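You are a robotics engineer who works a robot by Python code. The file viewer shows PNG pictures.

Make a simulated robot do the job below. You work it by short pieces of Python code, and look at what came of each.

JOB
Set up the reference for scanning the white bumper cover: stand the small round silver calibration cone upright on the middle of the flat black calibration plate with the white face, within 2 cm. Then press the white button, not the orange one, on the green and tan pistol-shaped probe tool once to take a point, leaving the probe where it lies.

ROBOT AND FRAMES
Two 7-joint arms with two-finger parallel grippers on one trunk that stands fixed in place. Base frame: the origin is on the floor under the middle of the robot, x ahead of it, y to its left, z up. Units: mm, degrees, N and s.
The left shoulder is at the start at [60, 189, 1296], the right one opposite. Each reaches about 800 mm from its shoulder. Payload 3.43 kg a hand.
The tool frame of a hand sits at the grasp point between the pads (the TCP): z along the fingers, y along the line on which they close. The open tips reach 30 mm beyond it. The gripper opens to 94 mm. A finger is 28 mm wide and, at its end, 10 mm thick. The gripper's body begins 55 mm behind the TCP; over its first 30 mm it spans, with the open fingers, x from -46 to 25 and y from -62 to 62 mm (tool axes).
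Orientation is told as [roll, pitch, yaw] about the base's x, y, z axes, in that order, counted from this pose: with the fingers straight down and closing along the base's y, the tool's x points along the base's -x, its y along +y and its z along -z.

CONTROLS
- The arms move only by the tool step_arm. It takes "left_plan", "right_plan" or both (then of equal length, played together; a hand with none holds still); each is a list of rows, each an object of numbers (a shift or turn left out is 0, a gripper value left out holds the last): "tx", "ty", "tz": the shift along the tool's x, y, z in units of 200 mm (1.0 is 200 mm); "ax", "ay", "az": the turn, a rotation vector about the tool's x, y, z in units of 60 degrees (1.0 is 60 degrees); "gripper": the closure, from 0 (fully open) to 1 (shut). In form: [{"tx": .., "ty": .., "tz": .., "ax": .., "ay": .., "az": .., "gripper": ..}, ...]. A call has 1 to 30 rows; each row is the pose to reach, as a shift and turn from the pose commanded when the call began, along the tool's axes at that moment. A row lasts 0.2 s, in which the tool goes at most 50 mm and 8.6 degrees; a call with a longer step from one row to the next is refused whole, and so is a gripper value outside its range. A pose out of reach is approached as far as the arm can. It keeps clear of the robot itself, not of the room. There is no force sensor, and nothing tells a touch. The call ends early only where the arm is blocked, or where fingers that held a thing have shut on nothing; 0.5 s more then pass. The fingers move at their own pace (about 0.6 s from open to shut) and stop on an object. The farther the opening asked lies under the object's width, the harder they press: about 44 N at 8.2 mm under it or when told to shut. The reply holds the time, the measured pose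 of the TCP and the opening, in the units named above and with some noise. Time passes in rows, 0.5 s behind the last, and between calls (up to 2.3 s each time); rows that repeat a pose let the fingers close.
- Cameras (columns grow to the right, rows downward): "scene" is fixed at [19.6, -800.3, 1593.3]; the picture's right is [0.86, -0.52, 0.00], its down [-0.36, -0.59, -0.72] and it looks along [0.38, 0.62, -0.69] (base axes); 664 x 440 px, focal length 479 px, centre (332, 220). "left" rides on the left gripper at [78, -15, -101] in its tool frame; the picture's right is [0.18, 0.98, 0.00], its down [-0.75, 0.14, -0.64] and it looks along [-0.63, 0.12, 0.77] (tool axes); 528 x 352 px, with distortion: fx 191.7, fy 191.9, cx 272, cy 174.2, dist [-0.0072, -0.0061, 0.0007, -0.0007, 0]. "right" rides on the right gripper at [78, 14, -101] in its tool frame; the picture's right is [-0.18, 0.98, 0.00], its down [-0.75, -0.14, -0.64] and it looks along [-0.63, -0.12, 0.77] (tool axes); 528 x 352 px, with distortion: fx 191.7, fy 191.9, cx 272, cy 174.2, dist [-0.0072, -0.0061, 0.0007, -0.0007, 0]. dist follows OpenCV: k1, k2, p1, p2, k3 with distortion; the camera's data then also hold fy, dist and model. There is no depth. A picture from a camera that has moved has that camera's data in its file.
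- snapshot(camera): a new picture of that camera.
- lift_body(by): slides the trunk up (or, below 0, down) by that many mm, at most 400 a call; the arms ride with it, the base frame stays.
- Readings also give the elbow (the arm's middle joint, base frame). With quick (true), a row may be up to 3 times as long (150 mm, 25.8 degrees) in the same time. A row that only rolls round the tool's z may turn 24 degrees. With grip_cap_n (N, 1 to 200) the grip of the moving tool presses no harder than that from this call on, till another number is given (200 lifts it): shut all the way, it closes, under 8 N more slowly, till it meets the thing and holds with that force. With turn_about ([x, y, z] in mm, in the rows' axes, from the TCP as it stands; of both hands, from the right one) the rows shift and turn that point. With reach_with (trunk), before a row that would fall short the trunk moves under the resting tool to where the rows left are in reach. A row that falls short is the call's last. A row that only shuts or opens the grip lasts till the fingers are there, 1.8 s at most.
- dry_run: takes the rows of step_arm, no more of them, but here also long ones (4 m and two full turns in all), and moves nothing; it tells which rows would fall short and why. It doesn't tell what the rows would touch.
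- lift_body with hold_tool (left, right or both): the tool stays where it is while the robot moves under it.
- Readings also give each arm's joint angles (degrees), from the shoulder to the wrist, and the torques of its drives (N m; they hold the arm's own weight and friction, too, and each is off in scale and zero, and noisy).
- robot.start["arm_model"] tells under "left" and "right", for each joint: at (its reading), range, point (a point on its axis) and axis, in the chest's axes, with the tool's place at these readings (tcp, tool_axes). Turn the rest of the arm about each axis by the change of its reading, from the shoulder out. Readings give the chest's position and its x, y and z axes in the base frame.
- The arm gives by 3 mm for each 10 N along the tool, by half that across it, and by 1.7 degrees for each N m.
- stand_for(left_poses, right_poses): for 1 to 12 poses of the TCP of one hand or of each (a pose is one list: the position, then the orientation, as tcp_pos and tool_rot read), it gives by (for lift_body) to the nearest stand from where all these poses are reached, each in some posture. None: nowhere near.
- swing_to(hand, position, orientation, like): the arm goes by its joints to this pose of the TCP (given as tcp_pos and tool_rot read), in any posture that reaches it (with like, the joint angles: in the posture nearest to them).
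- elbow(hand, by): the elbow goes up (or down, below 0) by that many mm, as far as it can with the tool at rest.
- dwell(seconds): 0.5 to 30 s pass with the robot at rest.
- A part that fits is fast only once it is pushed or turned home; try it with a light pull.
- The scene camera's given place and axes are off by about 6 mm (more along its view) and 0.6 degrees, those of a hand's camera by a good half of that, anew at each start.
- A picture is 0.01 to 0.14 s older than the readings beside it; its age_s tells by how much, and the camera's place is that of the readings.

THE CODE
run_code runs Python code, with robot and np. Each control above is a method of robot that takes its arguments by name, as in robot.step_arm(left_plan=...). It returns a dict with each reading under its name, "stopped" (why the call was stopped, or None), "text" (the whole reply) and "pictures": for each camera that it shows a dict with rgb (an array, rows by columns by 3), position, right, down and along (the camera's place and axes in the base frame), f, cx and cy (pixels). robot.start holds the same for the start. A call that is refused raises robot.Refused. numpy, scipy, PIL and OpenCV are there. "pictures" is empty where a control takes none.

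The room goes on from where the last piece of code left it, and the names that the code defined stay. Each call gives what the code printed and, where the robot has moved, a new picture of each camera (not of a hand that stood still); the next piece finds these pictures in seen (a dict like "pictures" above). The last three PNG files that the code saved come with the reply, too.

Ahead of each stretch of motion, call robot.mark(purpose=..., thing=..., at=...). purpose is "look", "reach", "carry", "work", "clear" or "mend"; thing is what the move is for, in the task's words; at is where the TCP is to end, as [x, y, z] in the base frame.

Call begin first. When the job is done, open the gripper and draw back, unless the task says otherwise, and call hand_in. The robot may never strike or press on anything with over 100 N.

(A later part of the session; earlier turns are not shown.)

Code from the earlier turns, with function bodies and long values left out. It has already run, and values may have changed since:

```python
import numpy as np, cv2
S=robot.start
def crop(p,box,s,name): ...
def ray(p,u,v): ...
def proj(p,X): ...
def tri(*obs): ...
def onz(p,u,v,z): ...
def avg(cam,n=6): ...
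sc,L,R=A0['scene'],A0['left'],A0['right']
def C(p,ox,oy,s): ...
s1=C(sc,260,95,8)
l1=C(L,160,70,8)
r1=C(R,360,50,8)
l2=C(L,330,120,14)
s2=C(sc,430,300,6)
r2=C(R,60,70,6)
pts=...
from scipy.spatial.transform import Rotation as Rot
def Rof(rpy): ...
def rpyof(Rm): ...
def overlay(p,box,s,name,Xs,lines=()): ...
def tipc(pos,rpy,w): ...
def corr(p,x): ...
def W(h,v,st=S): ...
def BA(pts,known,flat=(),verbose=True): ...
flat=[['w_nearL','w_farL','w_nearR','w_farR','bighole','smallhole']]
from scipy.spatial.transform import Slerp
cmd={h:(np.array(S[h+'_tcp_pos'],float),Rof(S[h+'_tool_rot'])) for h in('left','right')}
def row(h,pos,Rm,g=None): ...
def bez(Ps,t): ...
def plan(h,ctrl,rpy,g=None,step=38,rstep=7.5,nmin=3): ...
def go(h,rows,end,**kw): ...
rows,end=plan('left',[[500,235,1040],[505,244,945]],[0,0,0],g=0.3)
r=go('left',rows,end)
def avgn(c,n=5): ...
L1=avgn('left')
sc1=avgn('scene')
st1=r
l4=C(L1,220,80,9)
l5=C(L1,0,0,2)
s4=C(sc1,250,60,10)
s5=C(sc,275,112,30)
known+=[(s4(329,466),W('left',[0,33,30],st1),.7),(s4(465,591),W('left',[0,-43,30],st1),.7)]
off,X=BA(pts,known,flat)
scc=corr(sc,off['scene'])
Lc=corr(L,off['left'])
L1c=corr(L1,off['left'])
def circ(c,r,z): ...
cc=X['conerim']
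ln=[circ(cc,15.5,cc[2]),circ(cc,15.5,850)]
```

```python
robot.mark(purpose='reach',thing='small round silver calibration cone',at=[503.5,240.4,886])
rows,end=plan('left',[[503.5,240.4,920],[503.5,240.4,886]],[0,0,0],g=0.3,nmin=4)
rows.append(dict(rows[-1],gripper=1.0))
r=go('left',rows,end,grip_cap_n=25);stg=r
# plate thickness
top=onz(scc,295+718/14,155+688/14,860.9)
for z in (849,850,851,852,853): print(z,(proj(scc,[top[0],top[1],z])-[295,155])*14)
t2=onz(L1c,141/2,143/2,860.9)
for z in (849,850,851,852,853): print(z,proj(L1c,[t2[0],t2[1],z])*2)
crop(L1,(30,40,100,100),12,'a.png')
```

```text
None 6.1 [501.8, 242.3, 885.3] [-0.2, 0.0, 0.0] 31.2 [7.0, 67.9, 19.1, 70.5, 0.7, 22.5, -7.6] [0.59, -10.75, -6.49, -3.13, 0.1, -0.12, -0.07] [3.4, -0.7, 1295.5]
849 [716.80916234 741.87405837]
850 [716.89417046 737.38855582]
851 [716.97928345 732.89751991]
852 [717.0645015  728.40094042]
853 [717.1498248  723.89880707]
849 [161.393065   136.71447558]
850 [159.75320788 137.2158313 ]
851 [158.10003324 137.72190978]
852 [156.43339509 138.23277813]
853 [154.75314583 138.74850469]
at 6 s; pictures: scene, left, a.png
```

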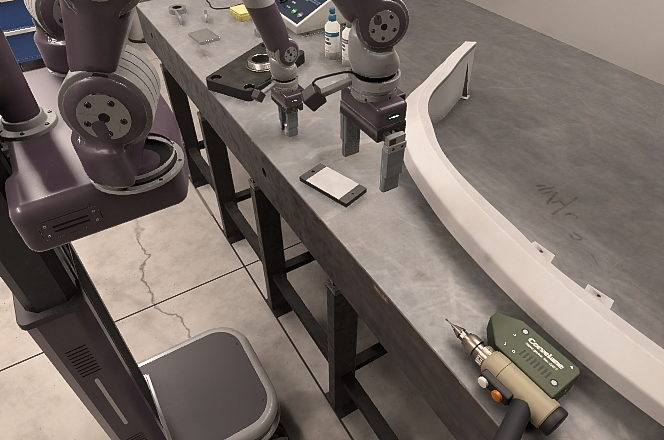

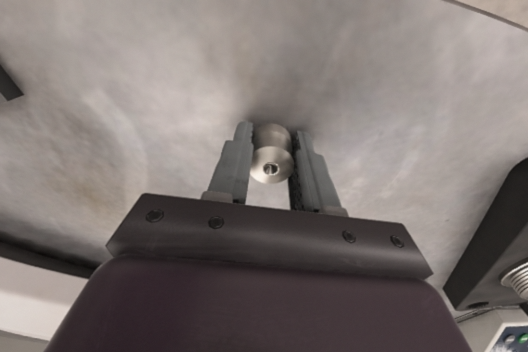

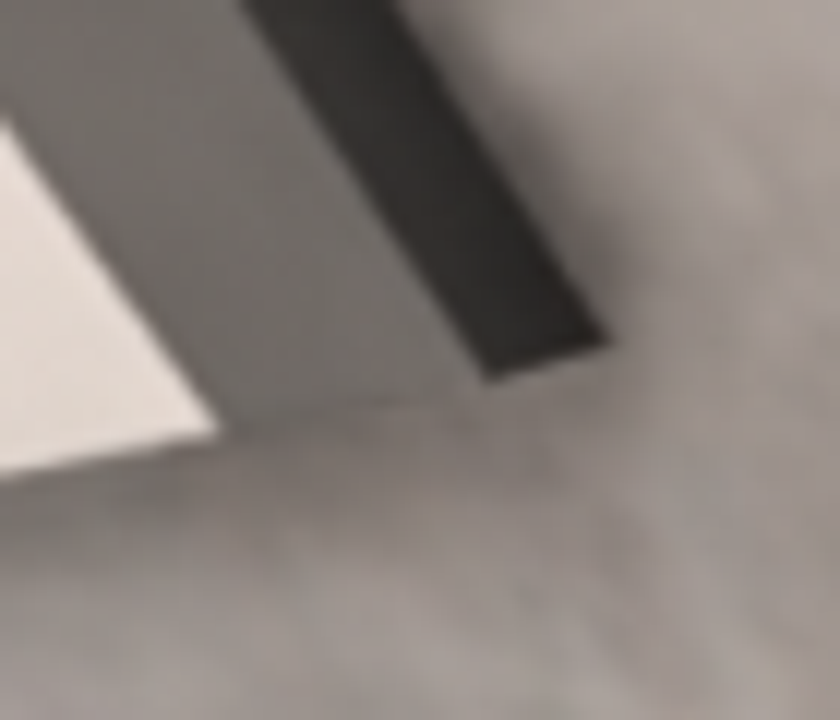

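```python
pc=np.mean([X[n] for n in flat[0][:4]],0);print(pc)
tgt=[float(pc[0]),float(pc[1]),896.3]
robot.mark(purpose='carry',thing='small round silver calibration cone',at=tgt)
p0=cmd['left'][0]
rows,end=plan('left',[[p0[0],p0[1],975],[tgt[0],tgt[1],985],[tgt[0],tgt[1],904]],[0,0,0])
rows+= [row('left',[tgt[0],tgt[1],z],Rof([0,0,0])) for z in (899,896.3)]
r=go('left',rows,(np.array(tgt),Rof([0,0,0])))
L2=avgn('left',3);sc2=avgn('scene',3);st2=r
crop(L2,(150,30,400,230),4,'a.png');crop(sc2,(290,130,380,215),10,'b.png')
```

```text
[484.07406468 -20.92199851 860.97208768]
None 9.2 [482.8, -21.3, 898.7] [-0.1, -0.1, 0.0] 31.0 [-26.5, 69.9, 16.6, 64.7, 0.2, 28.5, 26.4] [-0.66, -11.48, -6.68, -3.48, 0.22, -0.18, -0.09] [2.4, 0.0, 1295.1]
at 9 s; pictures: scene, left, a.png, b.png
```

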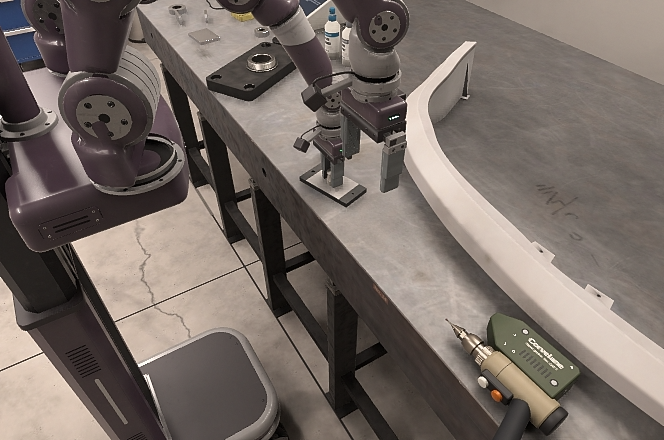

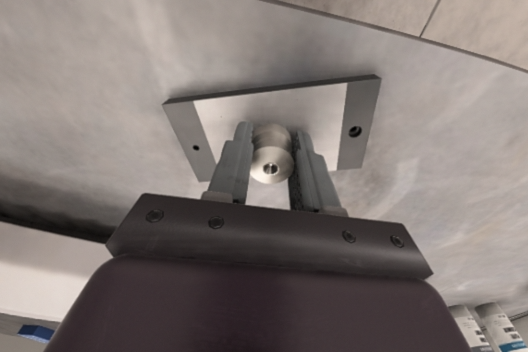

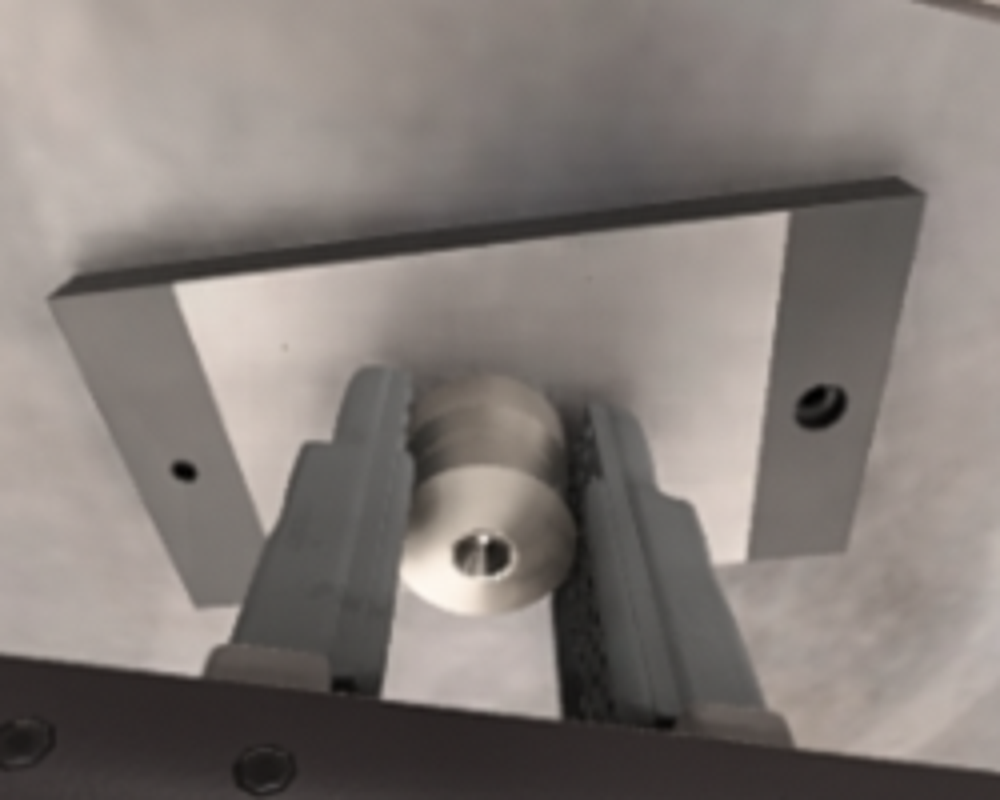

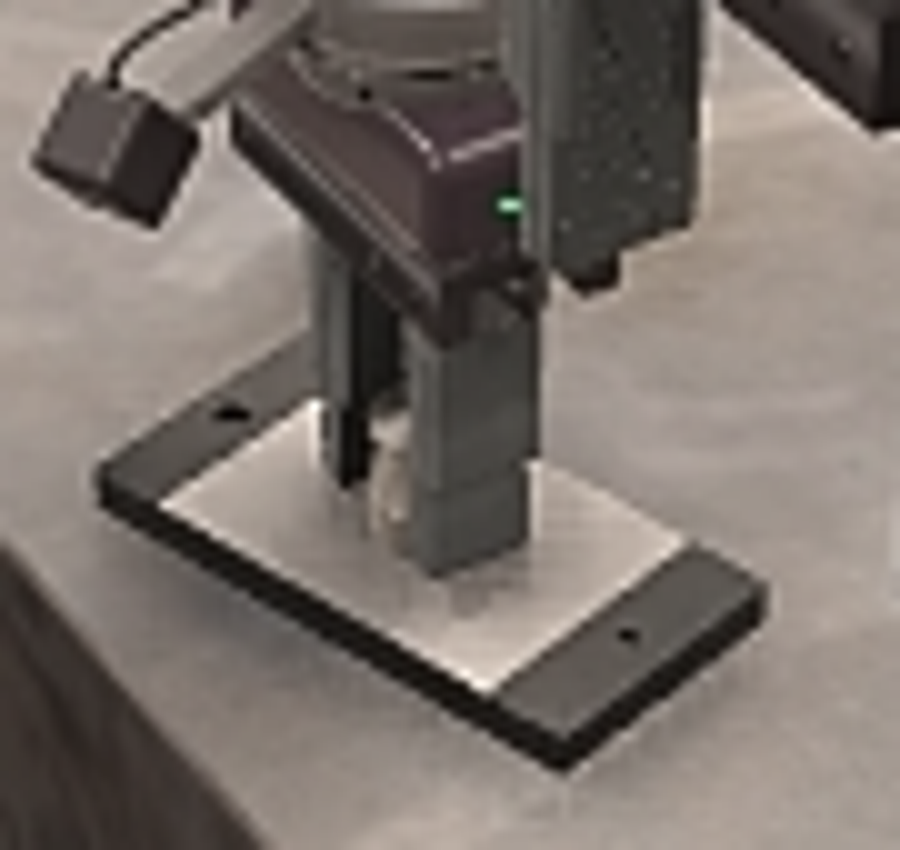

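```python
l6=C(L2,150,30,4)
for n,uv in dict(w_nearL=(790,212),w_farL=(747,561),w_nearR=(172,284),bighole=(821,407),smallhole=(183,471)).items(): pts[n].append(l6(*uv))
pts['cornTop']=[l6(925,195),s1(317,660),r1(817,123),l1(832,151)]
pts['cornBot']=[l6(896,176),s1(321,686),l1(829,135)]
off,X=BA(pts,known,flat)
for i in range(3):
    q=robot.snapshot(camera='left');print(q.get('left_tcp_pos'),q['pictures']['left']['position'])
```

```text
cost 36.59784910294836 83 max 1.5059956909771444
scene [-1.97  1.72 -1.91  0.2  -0.33  0.31]
left [ 0.96  0.15  3.4   0.33 -0.16  0.25]
right [-4.15 -0.06 -2.9   0.13  0.16 -0.09]
w_nearL [432.7  19.1 860.6] [0.7 0.6 1.1]
w_farL [504.   40.7 860.8] [0.7 0.6 1. ]
w_nearR [463.6 -82.6 860.6] [0.7 0.6 1.1]
w_farR [534.5 -61.1 860.7] [1.2 1.  1.1]
bighole [465.   40.1 860.6] [0.7 0.6 1. ]
smallhole [502.5 -83.3 860.7] [0.8 0.6 1.1]
conetop [504.1 240.5 884.2] [0.9 0.7 1.4]
white [ 416.7 -597.8  871.4] [1.7 1.9 2.8]
orange [ 418.3 -626.   871.6] [1.7 2.1 2.9]
tip [ 447.5 -475.5  871.6] [1.6 1.4 2.7]
dot1 [ 529.7 -575.1  896.8] [2.2 1.8 2.8]
dot2 [ 497.  -663.1  896.1] [2.1 2.3 2.9]
conerim [502.7 240.4 881.5] [0.9 0.7 1.4]
cornTop [426.6  40.9 858.5] [0.7 0.8 1.4]
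cornBot [426.1  39.8 848.6] [0.7 0.8 1.6]
None [406.  -37.2 999. ]
None [406.  -37.2 999. ]
None [406.  -37.2 999. ]
at 9 s; pictures: none, as the robot has not moved
```

```python
robot.mark(purpose='clear',thing='small round silver calibration cone',at=[455,20,1040])
p0=cmd['left'][0]
rows,end=plan('left',[[p0[0],p0[1],1000],[455,20,1040]],[0,0,0],g=0.0)
rows=[{'gripper':0.35}]+rows
r=go('left',rows,end)
L3=avgn('left',3);sc3=avgn('scene',8);st3=r
crop(L3,(150,30,400,230),4,'a.png');crop(sc3,(290,130,380,215),10,'b.png');crop(sc3,(460,350,540,425),13,'c.png')
```

```text
None 11.3 [453.7, 21.2, 1040.1] [-0.1, -0.1, 0.0] 94.2 [-22.9, 40.9, 20.5, 88.1, 0.2, 30.2, 22.7] [-1.01, -10.18, -7.25, -3.84, 0.09, -0.03, -0.01] [2.3, 0.2, 1295.0]
at 11 s; pictures: scene, left, a.png, b.png, c.png
```

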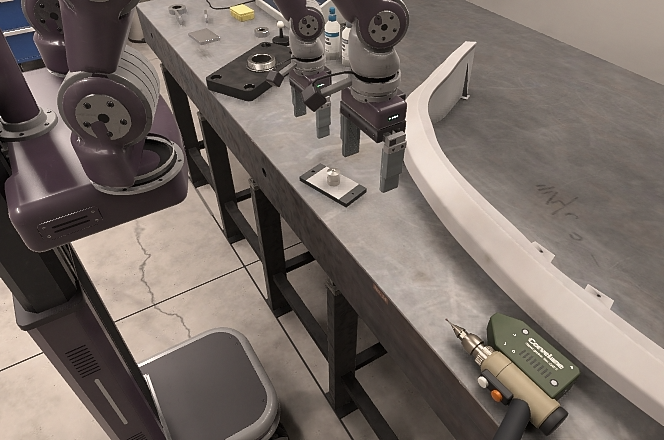

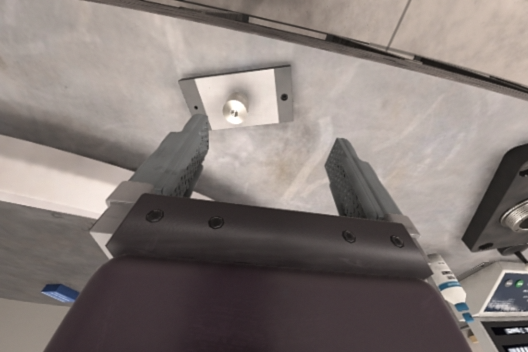

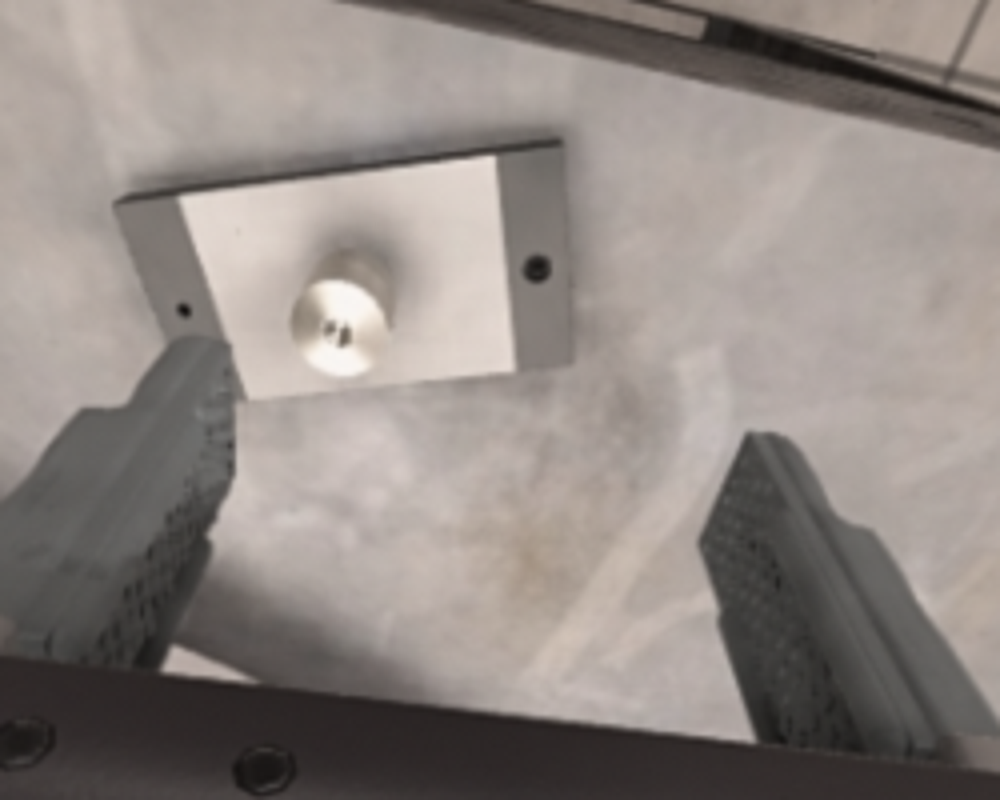

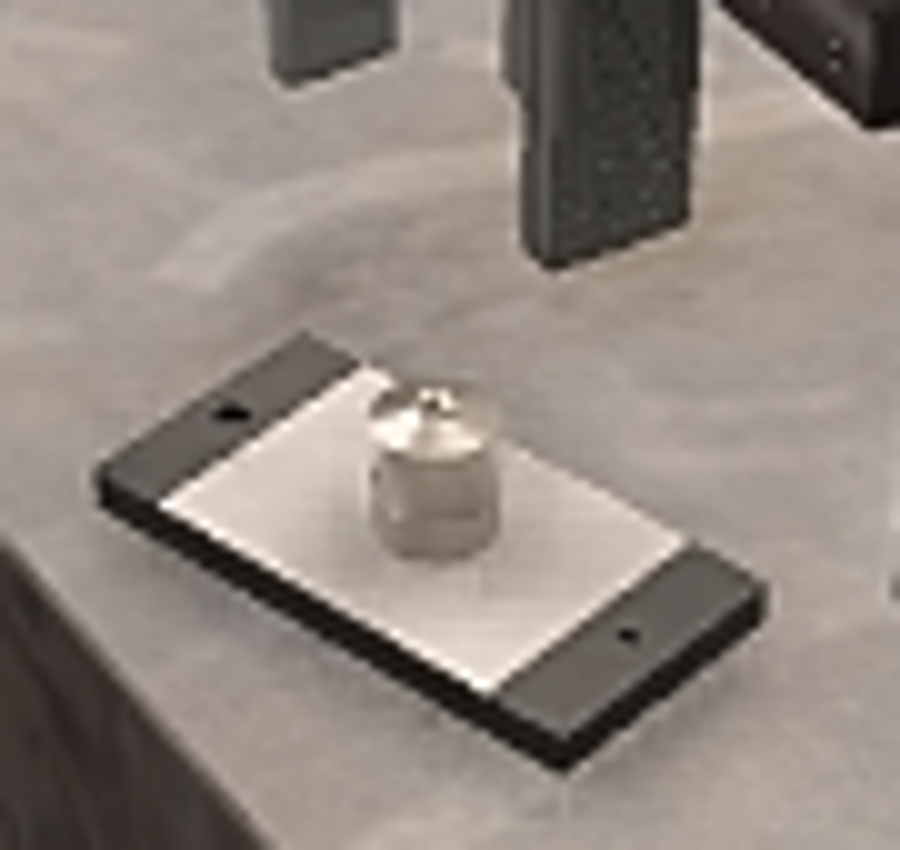

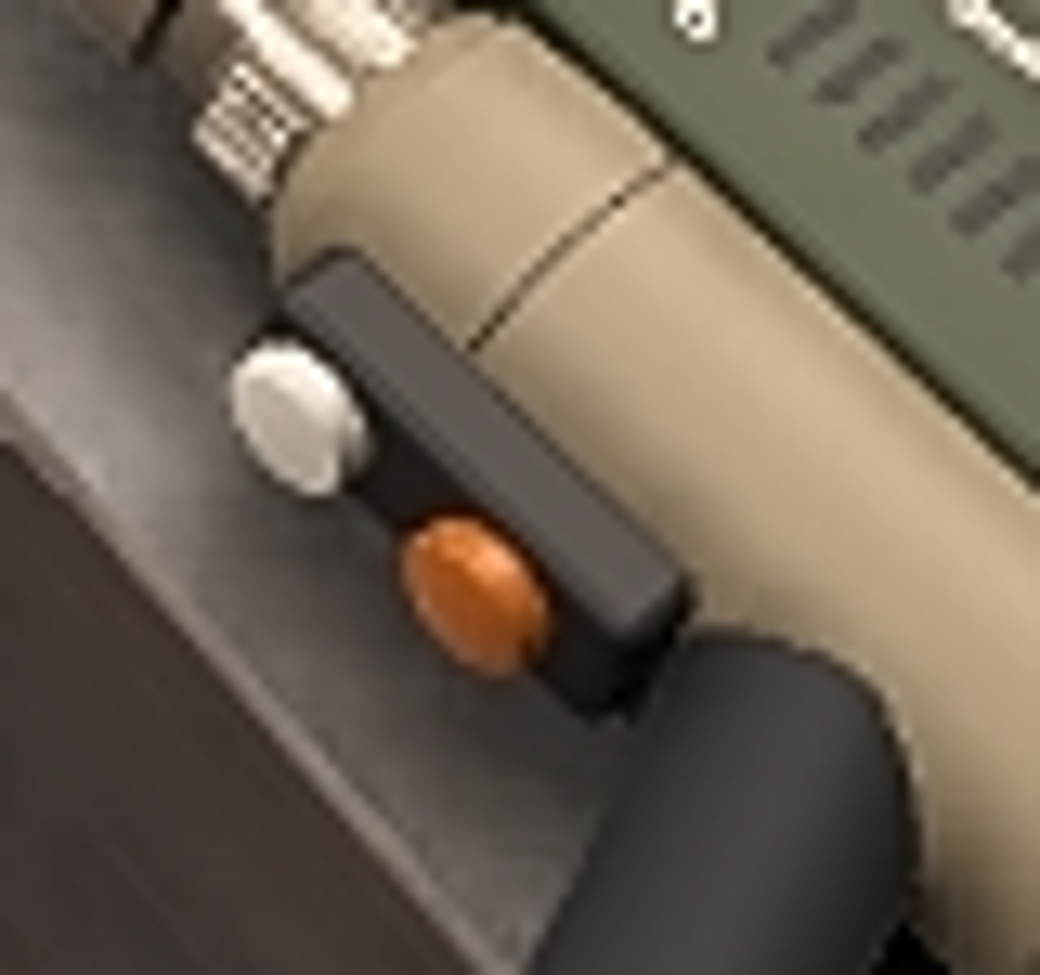

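```python
scc=corr(sc,off['scene']);Rc=corr(R,off['right']);L3c=corr(L3,off['left'])
print('cone',tri((L3c,150+337/4,30+333/4),(scc,290+43.4,130+40.3)),'plate',np.mean([X[n] for n in flat[0][:4]],0))
s6=C(scc,460,350,13)
print('white face',onz(*s6(276,424),872),'orange face',onz(*s6(458,606),872))
print('block top',[onz(*s6(*uv),885) for uv in [(283,300),(350,250),(620,640),(690,580)]])
r2c=C(Rc,60,70,6);s2c=C(scc,430,300,6)
print('handle',[onz(*r2c(*uv),872) for uv in [(455,335),(215,120),(125,190)]])
print('axis',onz(*r2c(900,316),872),onz(*s2c(770,735),872))
print('green',[onz(*s2c(*uv),896) for uv in [(400,272),(738,590),(900,435),(560,125),(405,78)]])
print('table edge',[onz(*s2c(*uv),848.6) for uv in [(0,275),(415,755)]])
print('bumper',[onz(*s2c(*uv),z) for uv in [(500,0),(1020,465)] for z in (850,880)])
for yaw in (0,-87,93):
    print(yaw,robot.dry_run(right_plan=[row('right',p,Rof([0,0,yaw])) for p in ([385,-594,950],[385,-594,890],[415,-593,890])])['text'])
```

```text
cone (array([486.1, -22.5, 897.4]), [0.2, 0.2]) plate [483.70675992 -20.97035008 860.66016104]
white face [ 414.4 -597.4  872. ] orange face [ 416.4 -626.2  872. ]
block top [array([ 419.7, -589.4,  885. ]), array([ 431.6, -588.8,  885. ]), array([ 422.5, -642.4,  885. ]), array([ 435.1, -641.4,  885. ])]
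handle [array([ 423. , -641.5,  872. ]), array([ 338.1, -673. ,  872. ]), array([ 352. , -721.6,  872. ])]
axis [ 447.  -475.2  872. ] [ 467.7 -705.5  872. ]
green [array([ 470. , -568.7,  896. ]), array([ 475.6, -679.6,  896. ]), array([ 546.1, -672.7,  896. ]), array([ 544.5, -557.7,  896. ]), array([ 518.5, -522.5,  896. ])]
table edge [array([ 399.8, -492.2,  848.6]), array([ 399.9, -658.3,  848.6])]
bumper [array([ 599.4, -498.2,  850. ]), array([ 575.8, -510.4,  880. ]), array([ 601.8, -687.6,  850. ]), array([ 578.2, -692.2,  880. ])]
0 every row is in reach
-87 every row is in reach
93 every row is in reach
at 11 s; pictures: scene
```

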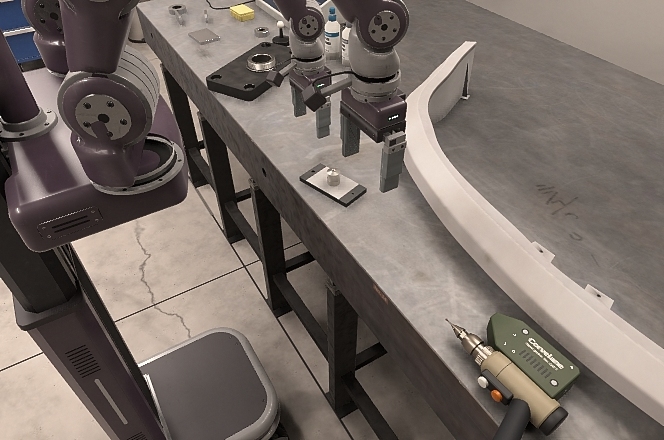

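```python
YAW=-86.5
robot.mark(purpose='reach',thing='white button on the probe tool',at=[396,-593,893])
rows,end=plan('right',[[372,-575,1080],[384,-593,915]],[0,0,YAW],g=1.0)
print(len(rows))
r=go('right',rows,end)
R4=avgn('right',5);sc4=avgn('scene',5);st4=r
crop(R4,(0,0,528,352),2,'a.png');crop(R4,(230,70,380,200),7,'b.png');crop(sc4,(400,280,600,440),5,'c.png')
```

```text
16
None 15.6 [381.6, -592.1, 917.7] [0.2, 0.0, -86.5] 0.0 [51.5, 75.8, 9.8, 55.2, 0.4, 38.9, 34.6] [-0.75, -17.59, -9.55, -4.19, -0.04, 0.11, 0.07] [3.2, -1.0, 1295.3]
at 16 s; pictures: scene, right, a.png, b.png, c.png
```

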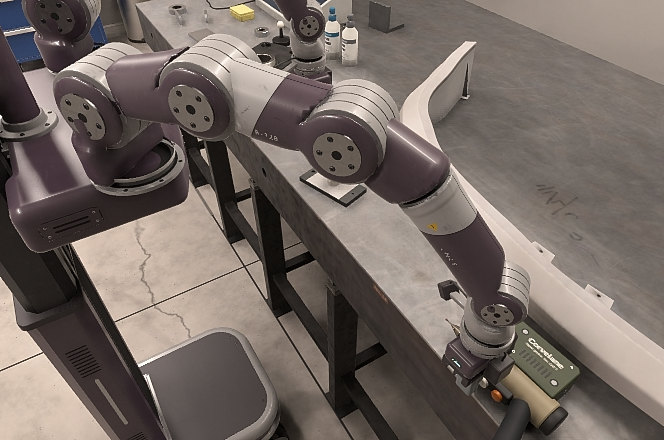

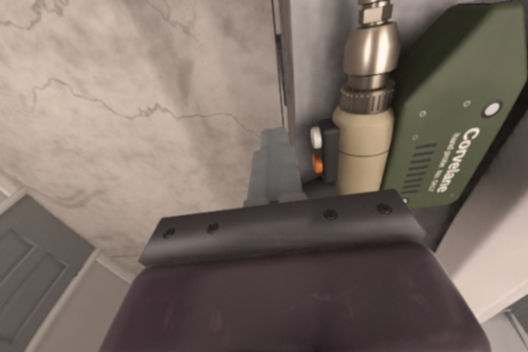

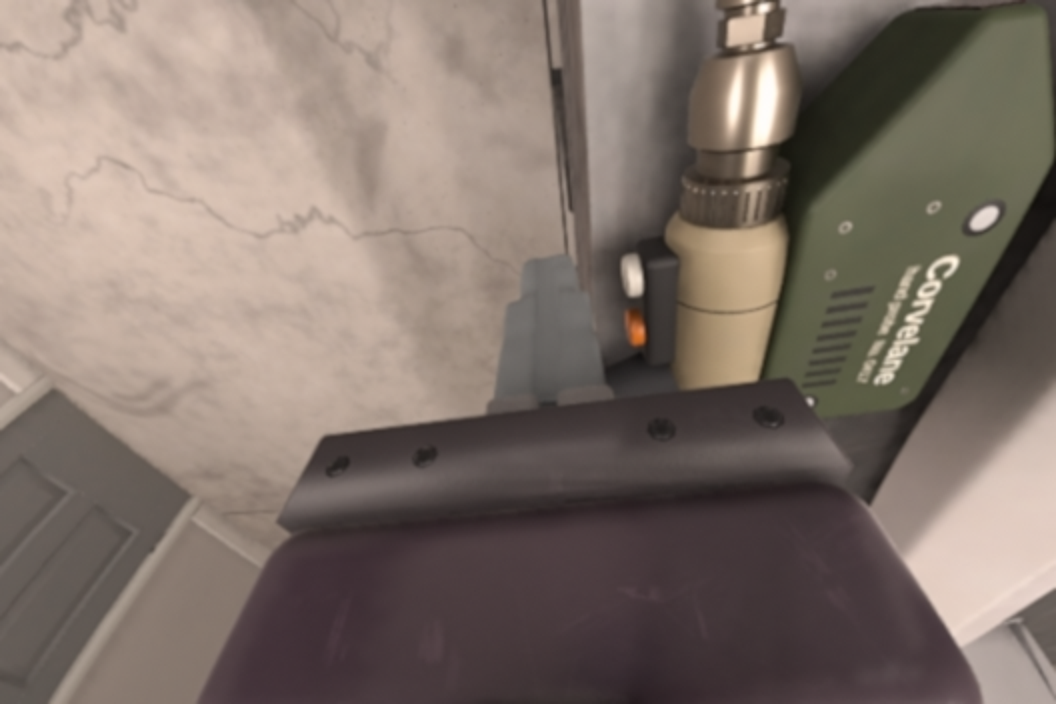

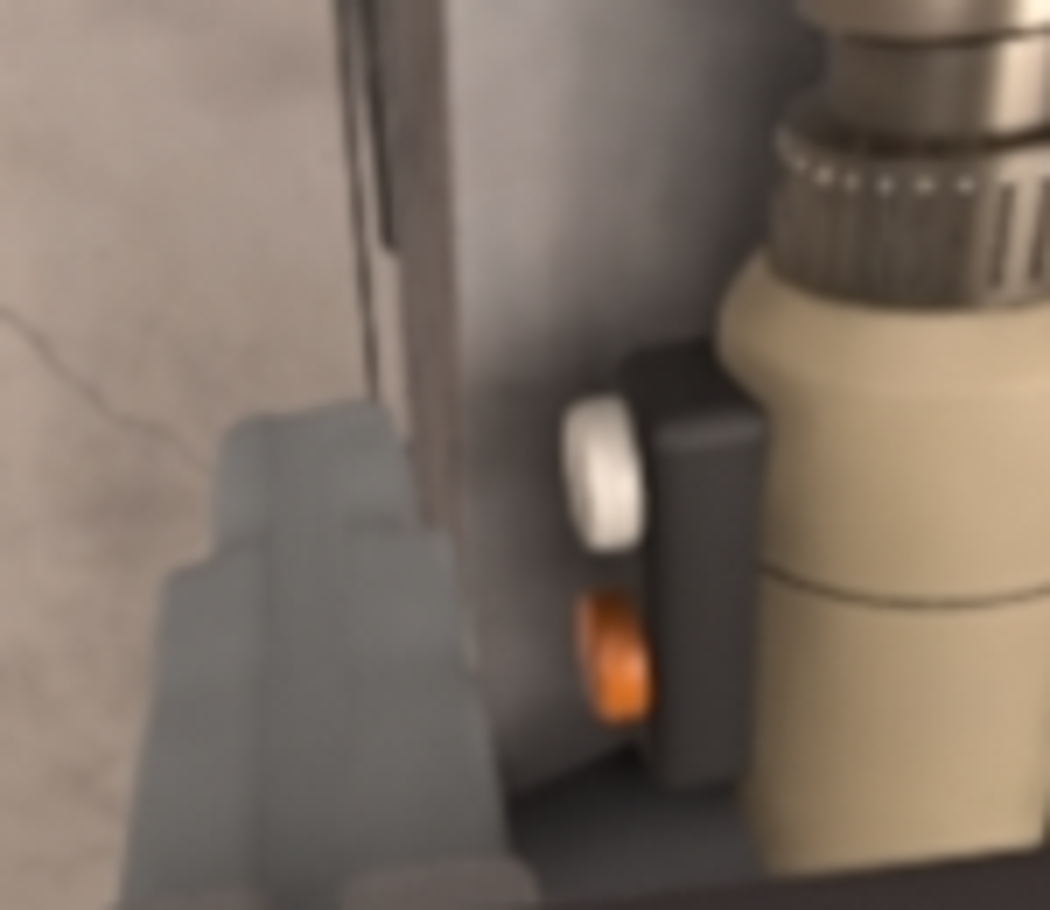

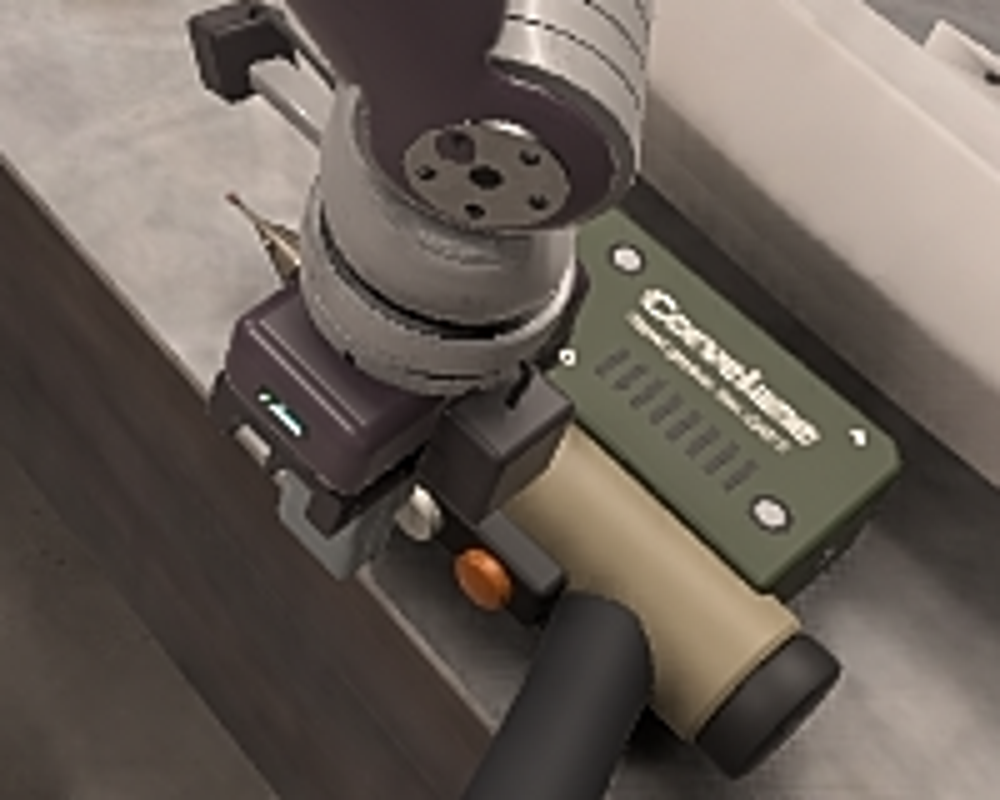

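```python
r4=C(R4,0,0,2);r5=C(R4,230,70,7);s7=C(sc,460,350,13)
pts['dot1'].append(r4(985,217))
pts['dot2'].append(r4(809,402))
pts['scrA']=[s2(505,207),r4(934,207)]
pts['scrB']=[s2(449,259),r4(845.5,228)]
pts['scrC']=[s2(501,307),r4(831,274.5)]
pts['white']=[s7(297,415),r2(552,298),r5(603,473)]
pts['orange']=[s7(475,596),r2(485,318),r5(614,657)]
known+=[(r5(302,408),W('right',[13,0,30],st4),1.0)]
off,X=BA(pts,known,flat)
scc=corr(sc,off['scene']);R4c=corr(R4,off['right']);sc4c=corr(sc4,off['scene'])
n=np.array([np.cos(np.radians(3.5)),np.sin(np.radians(3.5)),0]);t=np.array([-n[1],n[0],0]);up=np.array([0,0,1.])
def vc(c,r): return [c+r*np.cos(a)*t+r*np.sin(a)*up for a in np.linspace(0,2*np.pi,40)]
ln=[vc(X[k]+n*d,9.5) for k in('white','orange') for d in(-3,3)]
fing=lambda st:[[W('right',v,st) for v in ([14,10,30],[14,-10,30],[-14,-10,30],[-14,10,30],[14,10,30],[14,10,5],[14,-10,5])]]
overlay(R4c,(240,100,350,190),10,'a.png',[],ln+fing(st4));overlay(sc4c,(445,355,525,425),13,'b.png',[],ln+fing(st4))
print(R4['position'],seen['right']['position'])
```

```text
cost 50.831633754362194 96 max 2.1791494401136333
scene [-2.11  1.43 -0.68  0.19 -0.33  0.33]
left [ 0.96  0.11  3.39  0.33 -0.17  0.25]
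right [-3.64  1.43 -2.85  0.3   0.09 -0.15]
w_nearL [432.7  19.1 860.6] [0.7 0.6 1. ]
w_farL [503.9  40.6 860.8] [0.7 0.6 1. ]
w_nearR [463.6 -82.6 860.6] [0.7 0.6 1. ]
w_farR [534.4 -61.3 860.7] [1.1 1.  1.1]
bighole [465.   40.1 860.6] [0.7 0.6 1. ]
smallhole [502.4 -83.3 860.7] [0.8 0.6 1. ]
conetop [504.2 240.5 884.1] [0.9 0.7 1.4]
white [ 416.3 -597.5  873.2] [0.6 1.  1.7]
orange [ 418.4 -626.   873.4] [0.6 1.1 1.6]
tip [ 447.  -475.4  872.5] [1.1 0.8 2. ]
dot1 [ 529.  -574.9  897.7] [1.4 0.9 1.6]
dot2 [ 497.3 -662.3  897.3] [1.  1.3 1.5]
conerim [502.7 240.4 881.3] [0.8 0.7 1.4]
cornTop [426.6  40.8 858.5] [0.7 0.8 1.4]
cornBot [426.1  39.7 848.7] [0.7 0.8 1.5]
scrA [ 508.4 -569.1  898.6] [1.5 0.9 1.8]
scrB [ 481.6 -573.3  898.8] [1.2 0.9 1.8]
scrC [ 483.1 -591.2  898.4] [1.1 1.  1.7]
[ 390.6 -513.4 1018.2] [ 390.6 -513.4 1018.2]
at 16 s; pictures: a.png, b.png
```

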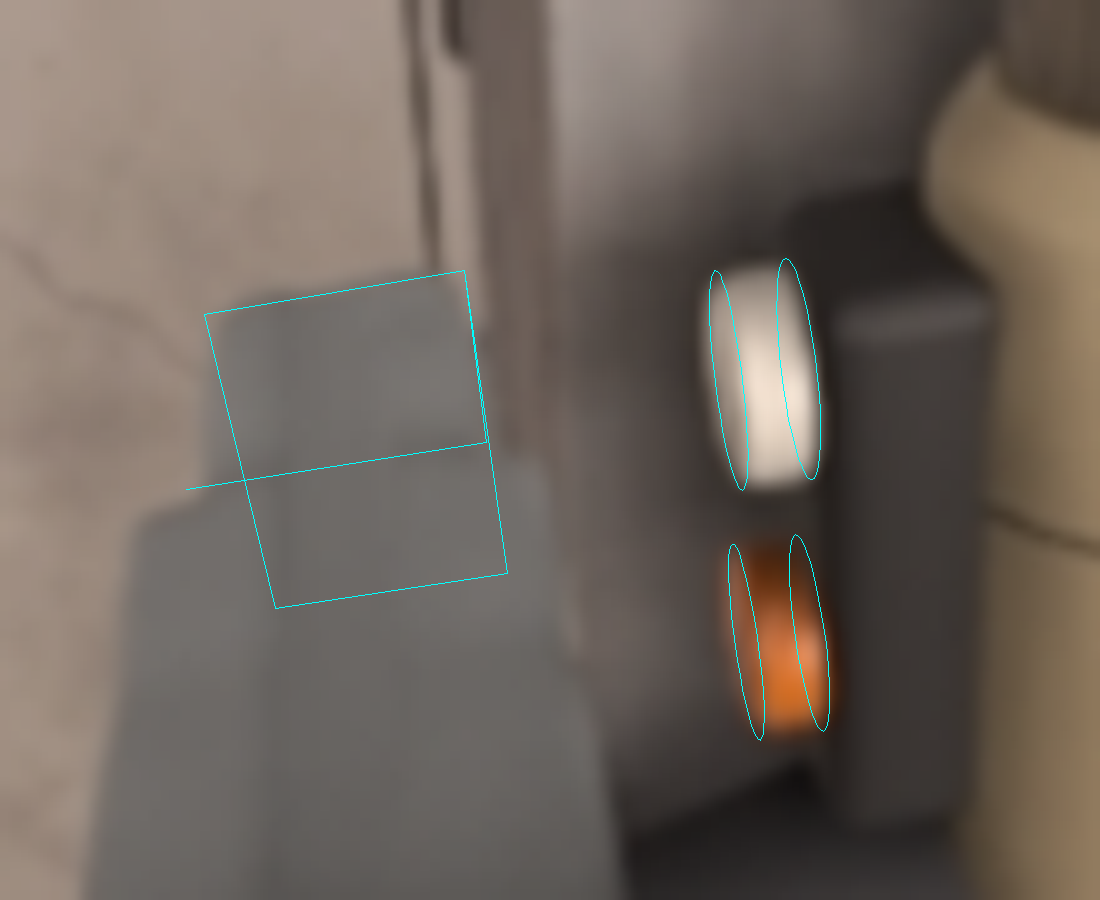

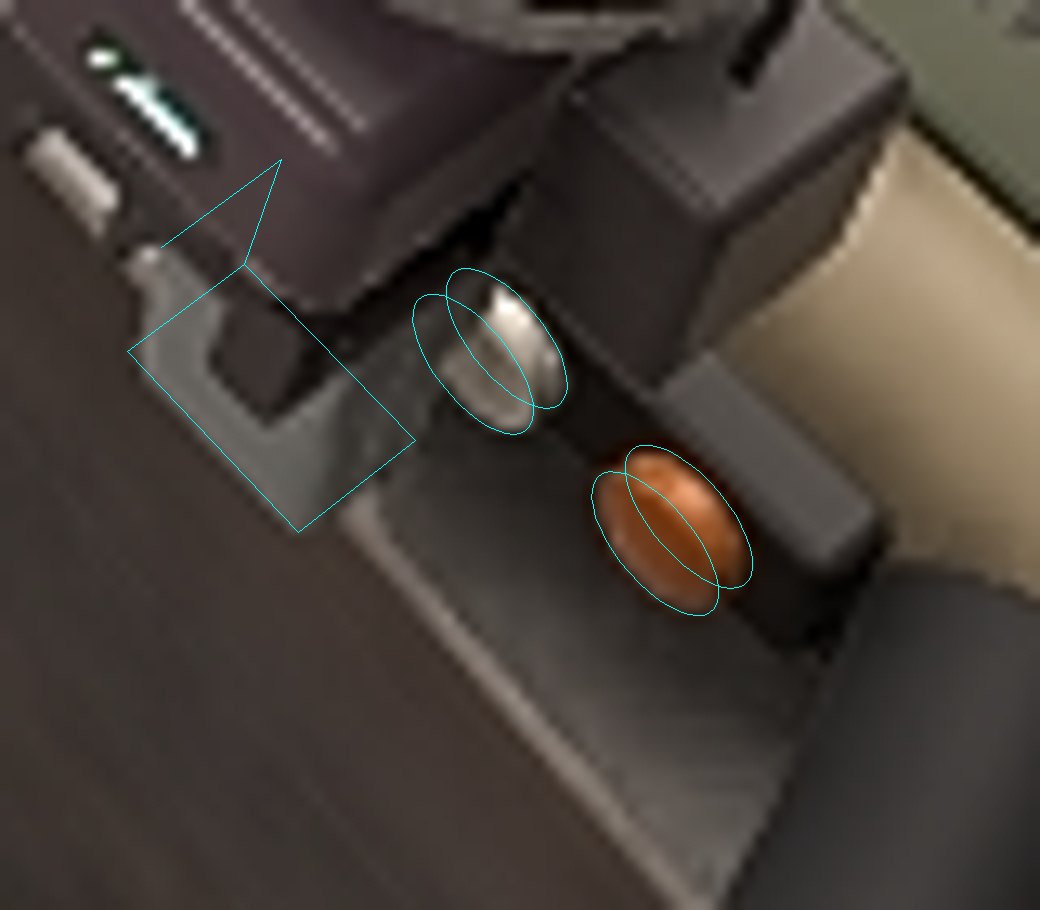

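```python
cmd['right']=(np.array(st4['right_tcp_pos'],float),Rof([0.1,0,YAW]))
face=X['white']-3.5*n
def pp(d,dz=0): 
    p=face+t*3+n*(d-10);p[2]=895+dz;return p
robot.mark(purpose='reach',thing='white button on the probe tool',at=pp(-3).tolist())
rows,end=plan('right',[pp(-18),pp(-3)],[0.1,0,YAW],nmin=4)
r=go('right',rows,end);print(pp(-3))
R5=avgn('right',6);sc5=avgn('scene',6);st5=r
overlay(corr(R5,off['right']),(240,100,350,190),10,'a.png',[],ln+fing(st5));crop(R5,(240,100,350,190),10,'b.png');crop(sc5,(400,280,600,440),5,'c.png')
```

```text
None 16.9 [402.9, -595.1, 894.4] [0.2, 0.0, -86.5] 0.0 [50.0, 84.8, 5.9, 45.8, 0.3, 43.3, 36.2] [-0.46, -18.62, -9.18, -4.04, 0.02, -0.04, 0.04] [3.3, -1.1, 1295.3]
[ 399.64760621 -595.47012239  895.        ]
at 17 s; pictures: scene, right, a.png, b.png, c.png
```

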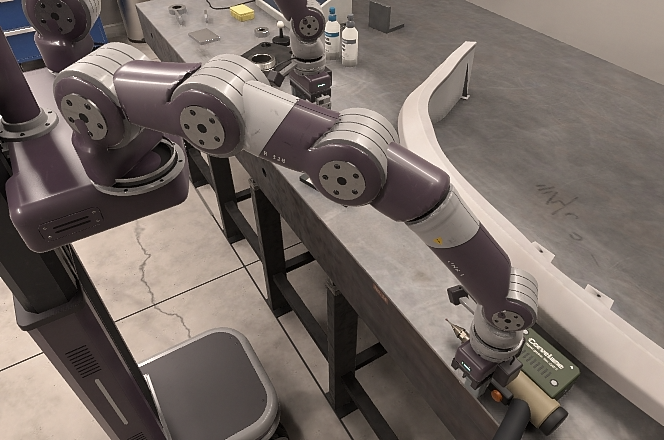

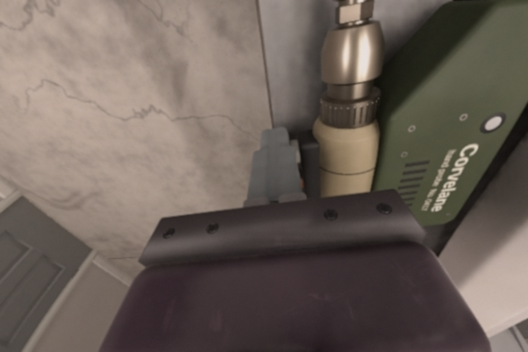

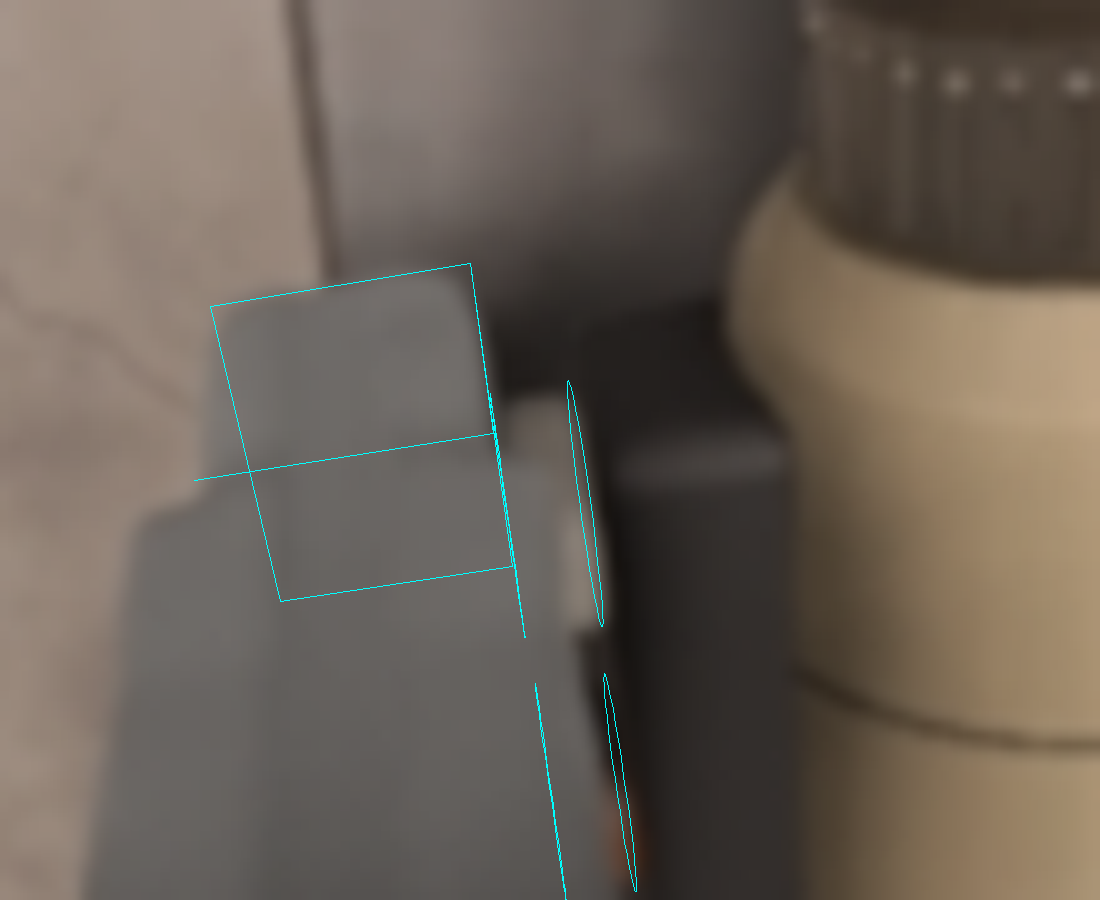

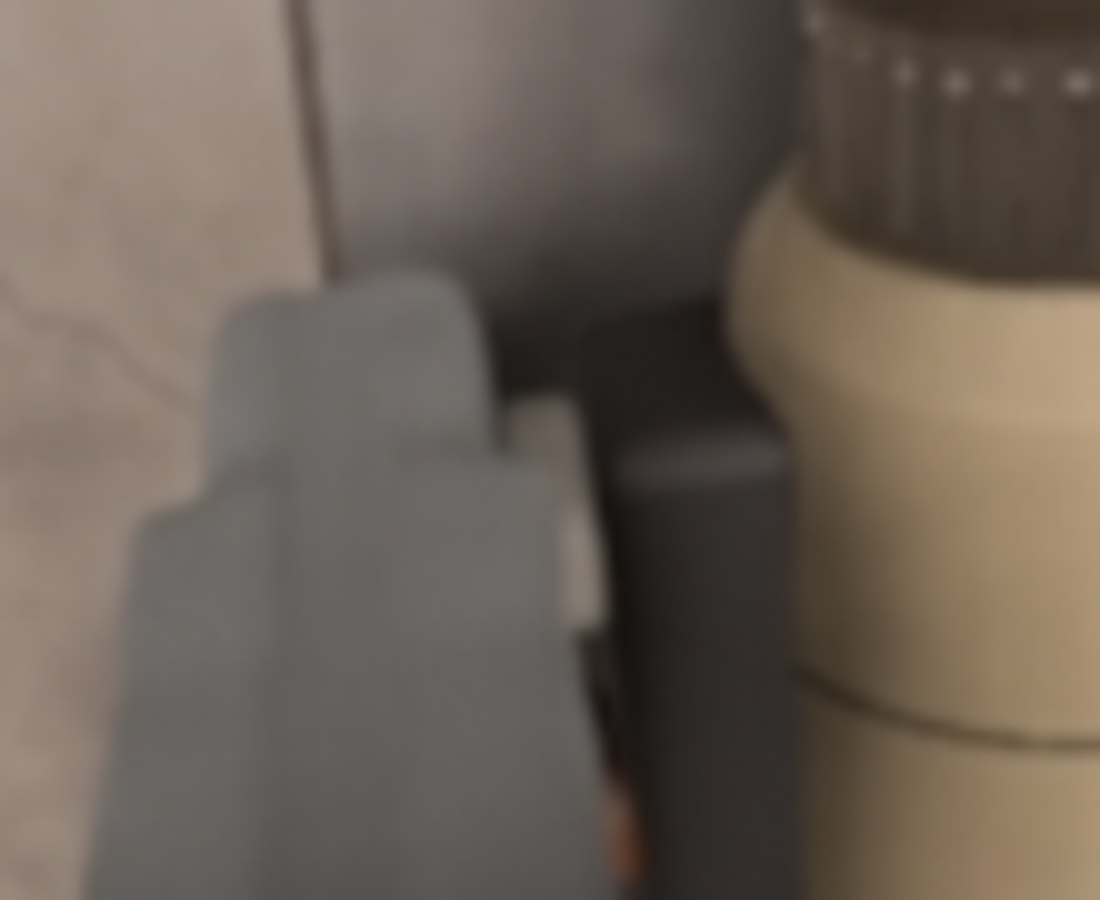

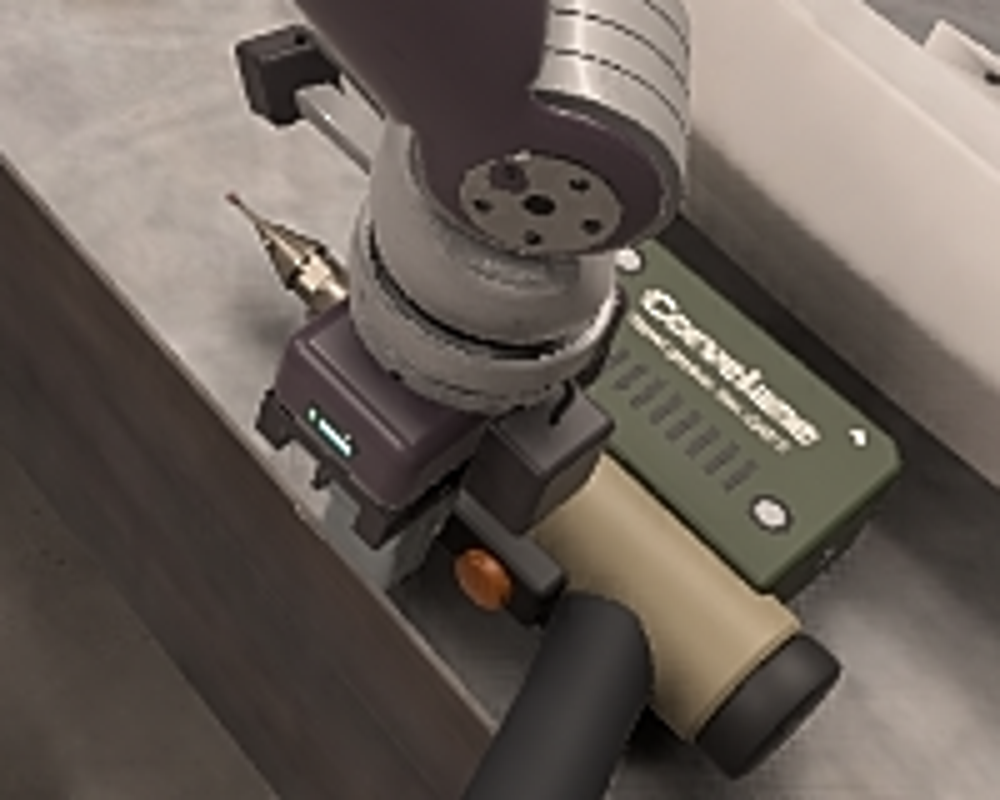

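```python
robot.mark(purpose='work',thing='white button on the probe tool',at=(np.array(st5['right_tcp_pos'])+5*n).tolist())
rows=[{'ty':d/200} for d in (1,2,3,4,5)]
r=go('right',rows,(cmd['right'][0]+5*n,cmd['right'][1]))
R6=avgn('right',6);sc6=avgn('scene',6);st6=r
def shift(a,b,box):
    g=lambda p:cv2.GaussianBlur(np.float32(p['rgb'].mean(2)),(0,0),0.8)[box[1]:box[3],box[0]:box[2]]
    w=np.eye(2,3,dtype=np.float32)
    return cv2.findTransformECC(g(a),g(b),w,cv2.MOTION_TRANSLATION)[1][:,2].round(2)
print('probe in scene px',shift(sc,sc5,(530,345,580,395)),shift(sc,sc6,(530,345,580,395)),shift(sc,sc6,(440,312,462,336)))
print('probe in hand px',shift(R5,R6,(312,90,385,185)))
crop(R6,(240,100,350,190),10,'b.png');crop(sc6,(400,280,600,440),5,'c.png')
```

```text
None 18.2 [407.5, -595.2, 893.6] [0.2, 0.0, -86.5] 0.0 [49.5, 85.9, 5.2, 44.4, 0.2, 44.2, 36.7] [-1.59, -18.99, -9.5, -4.31, 0.11, -0.12, 0.1] [3.1, -1.2, 1295.3]
probe in scene px [0.28 0.09] [0.62 0.08] [ 1.18 -0.1 ]
probe in hand px [-4.45  0.77]
at 18 s; pictures: scene, right, b.png, c.png
```

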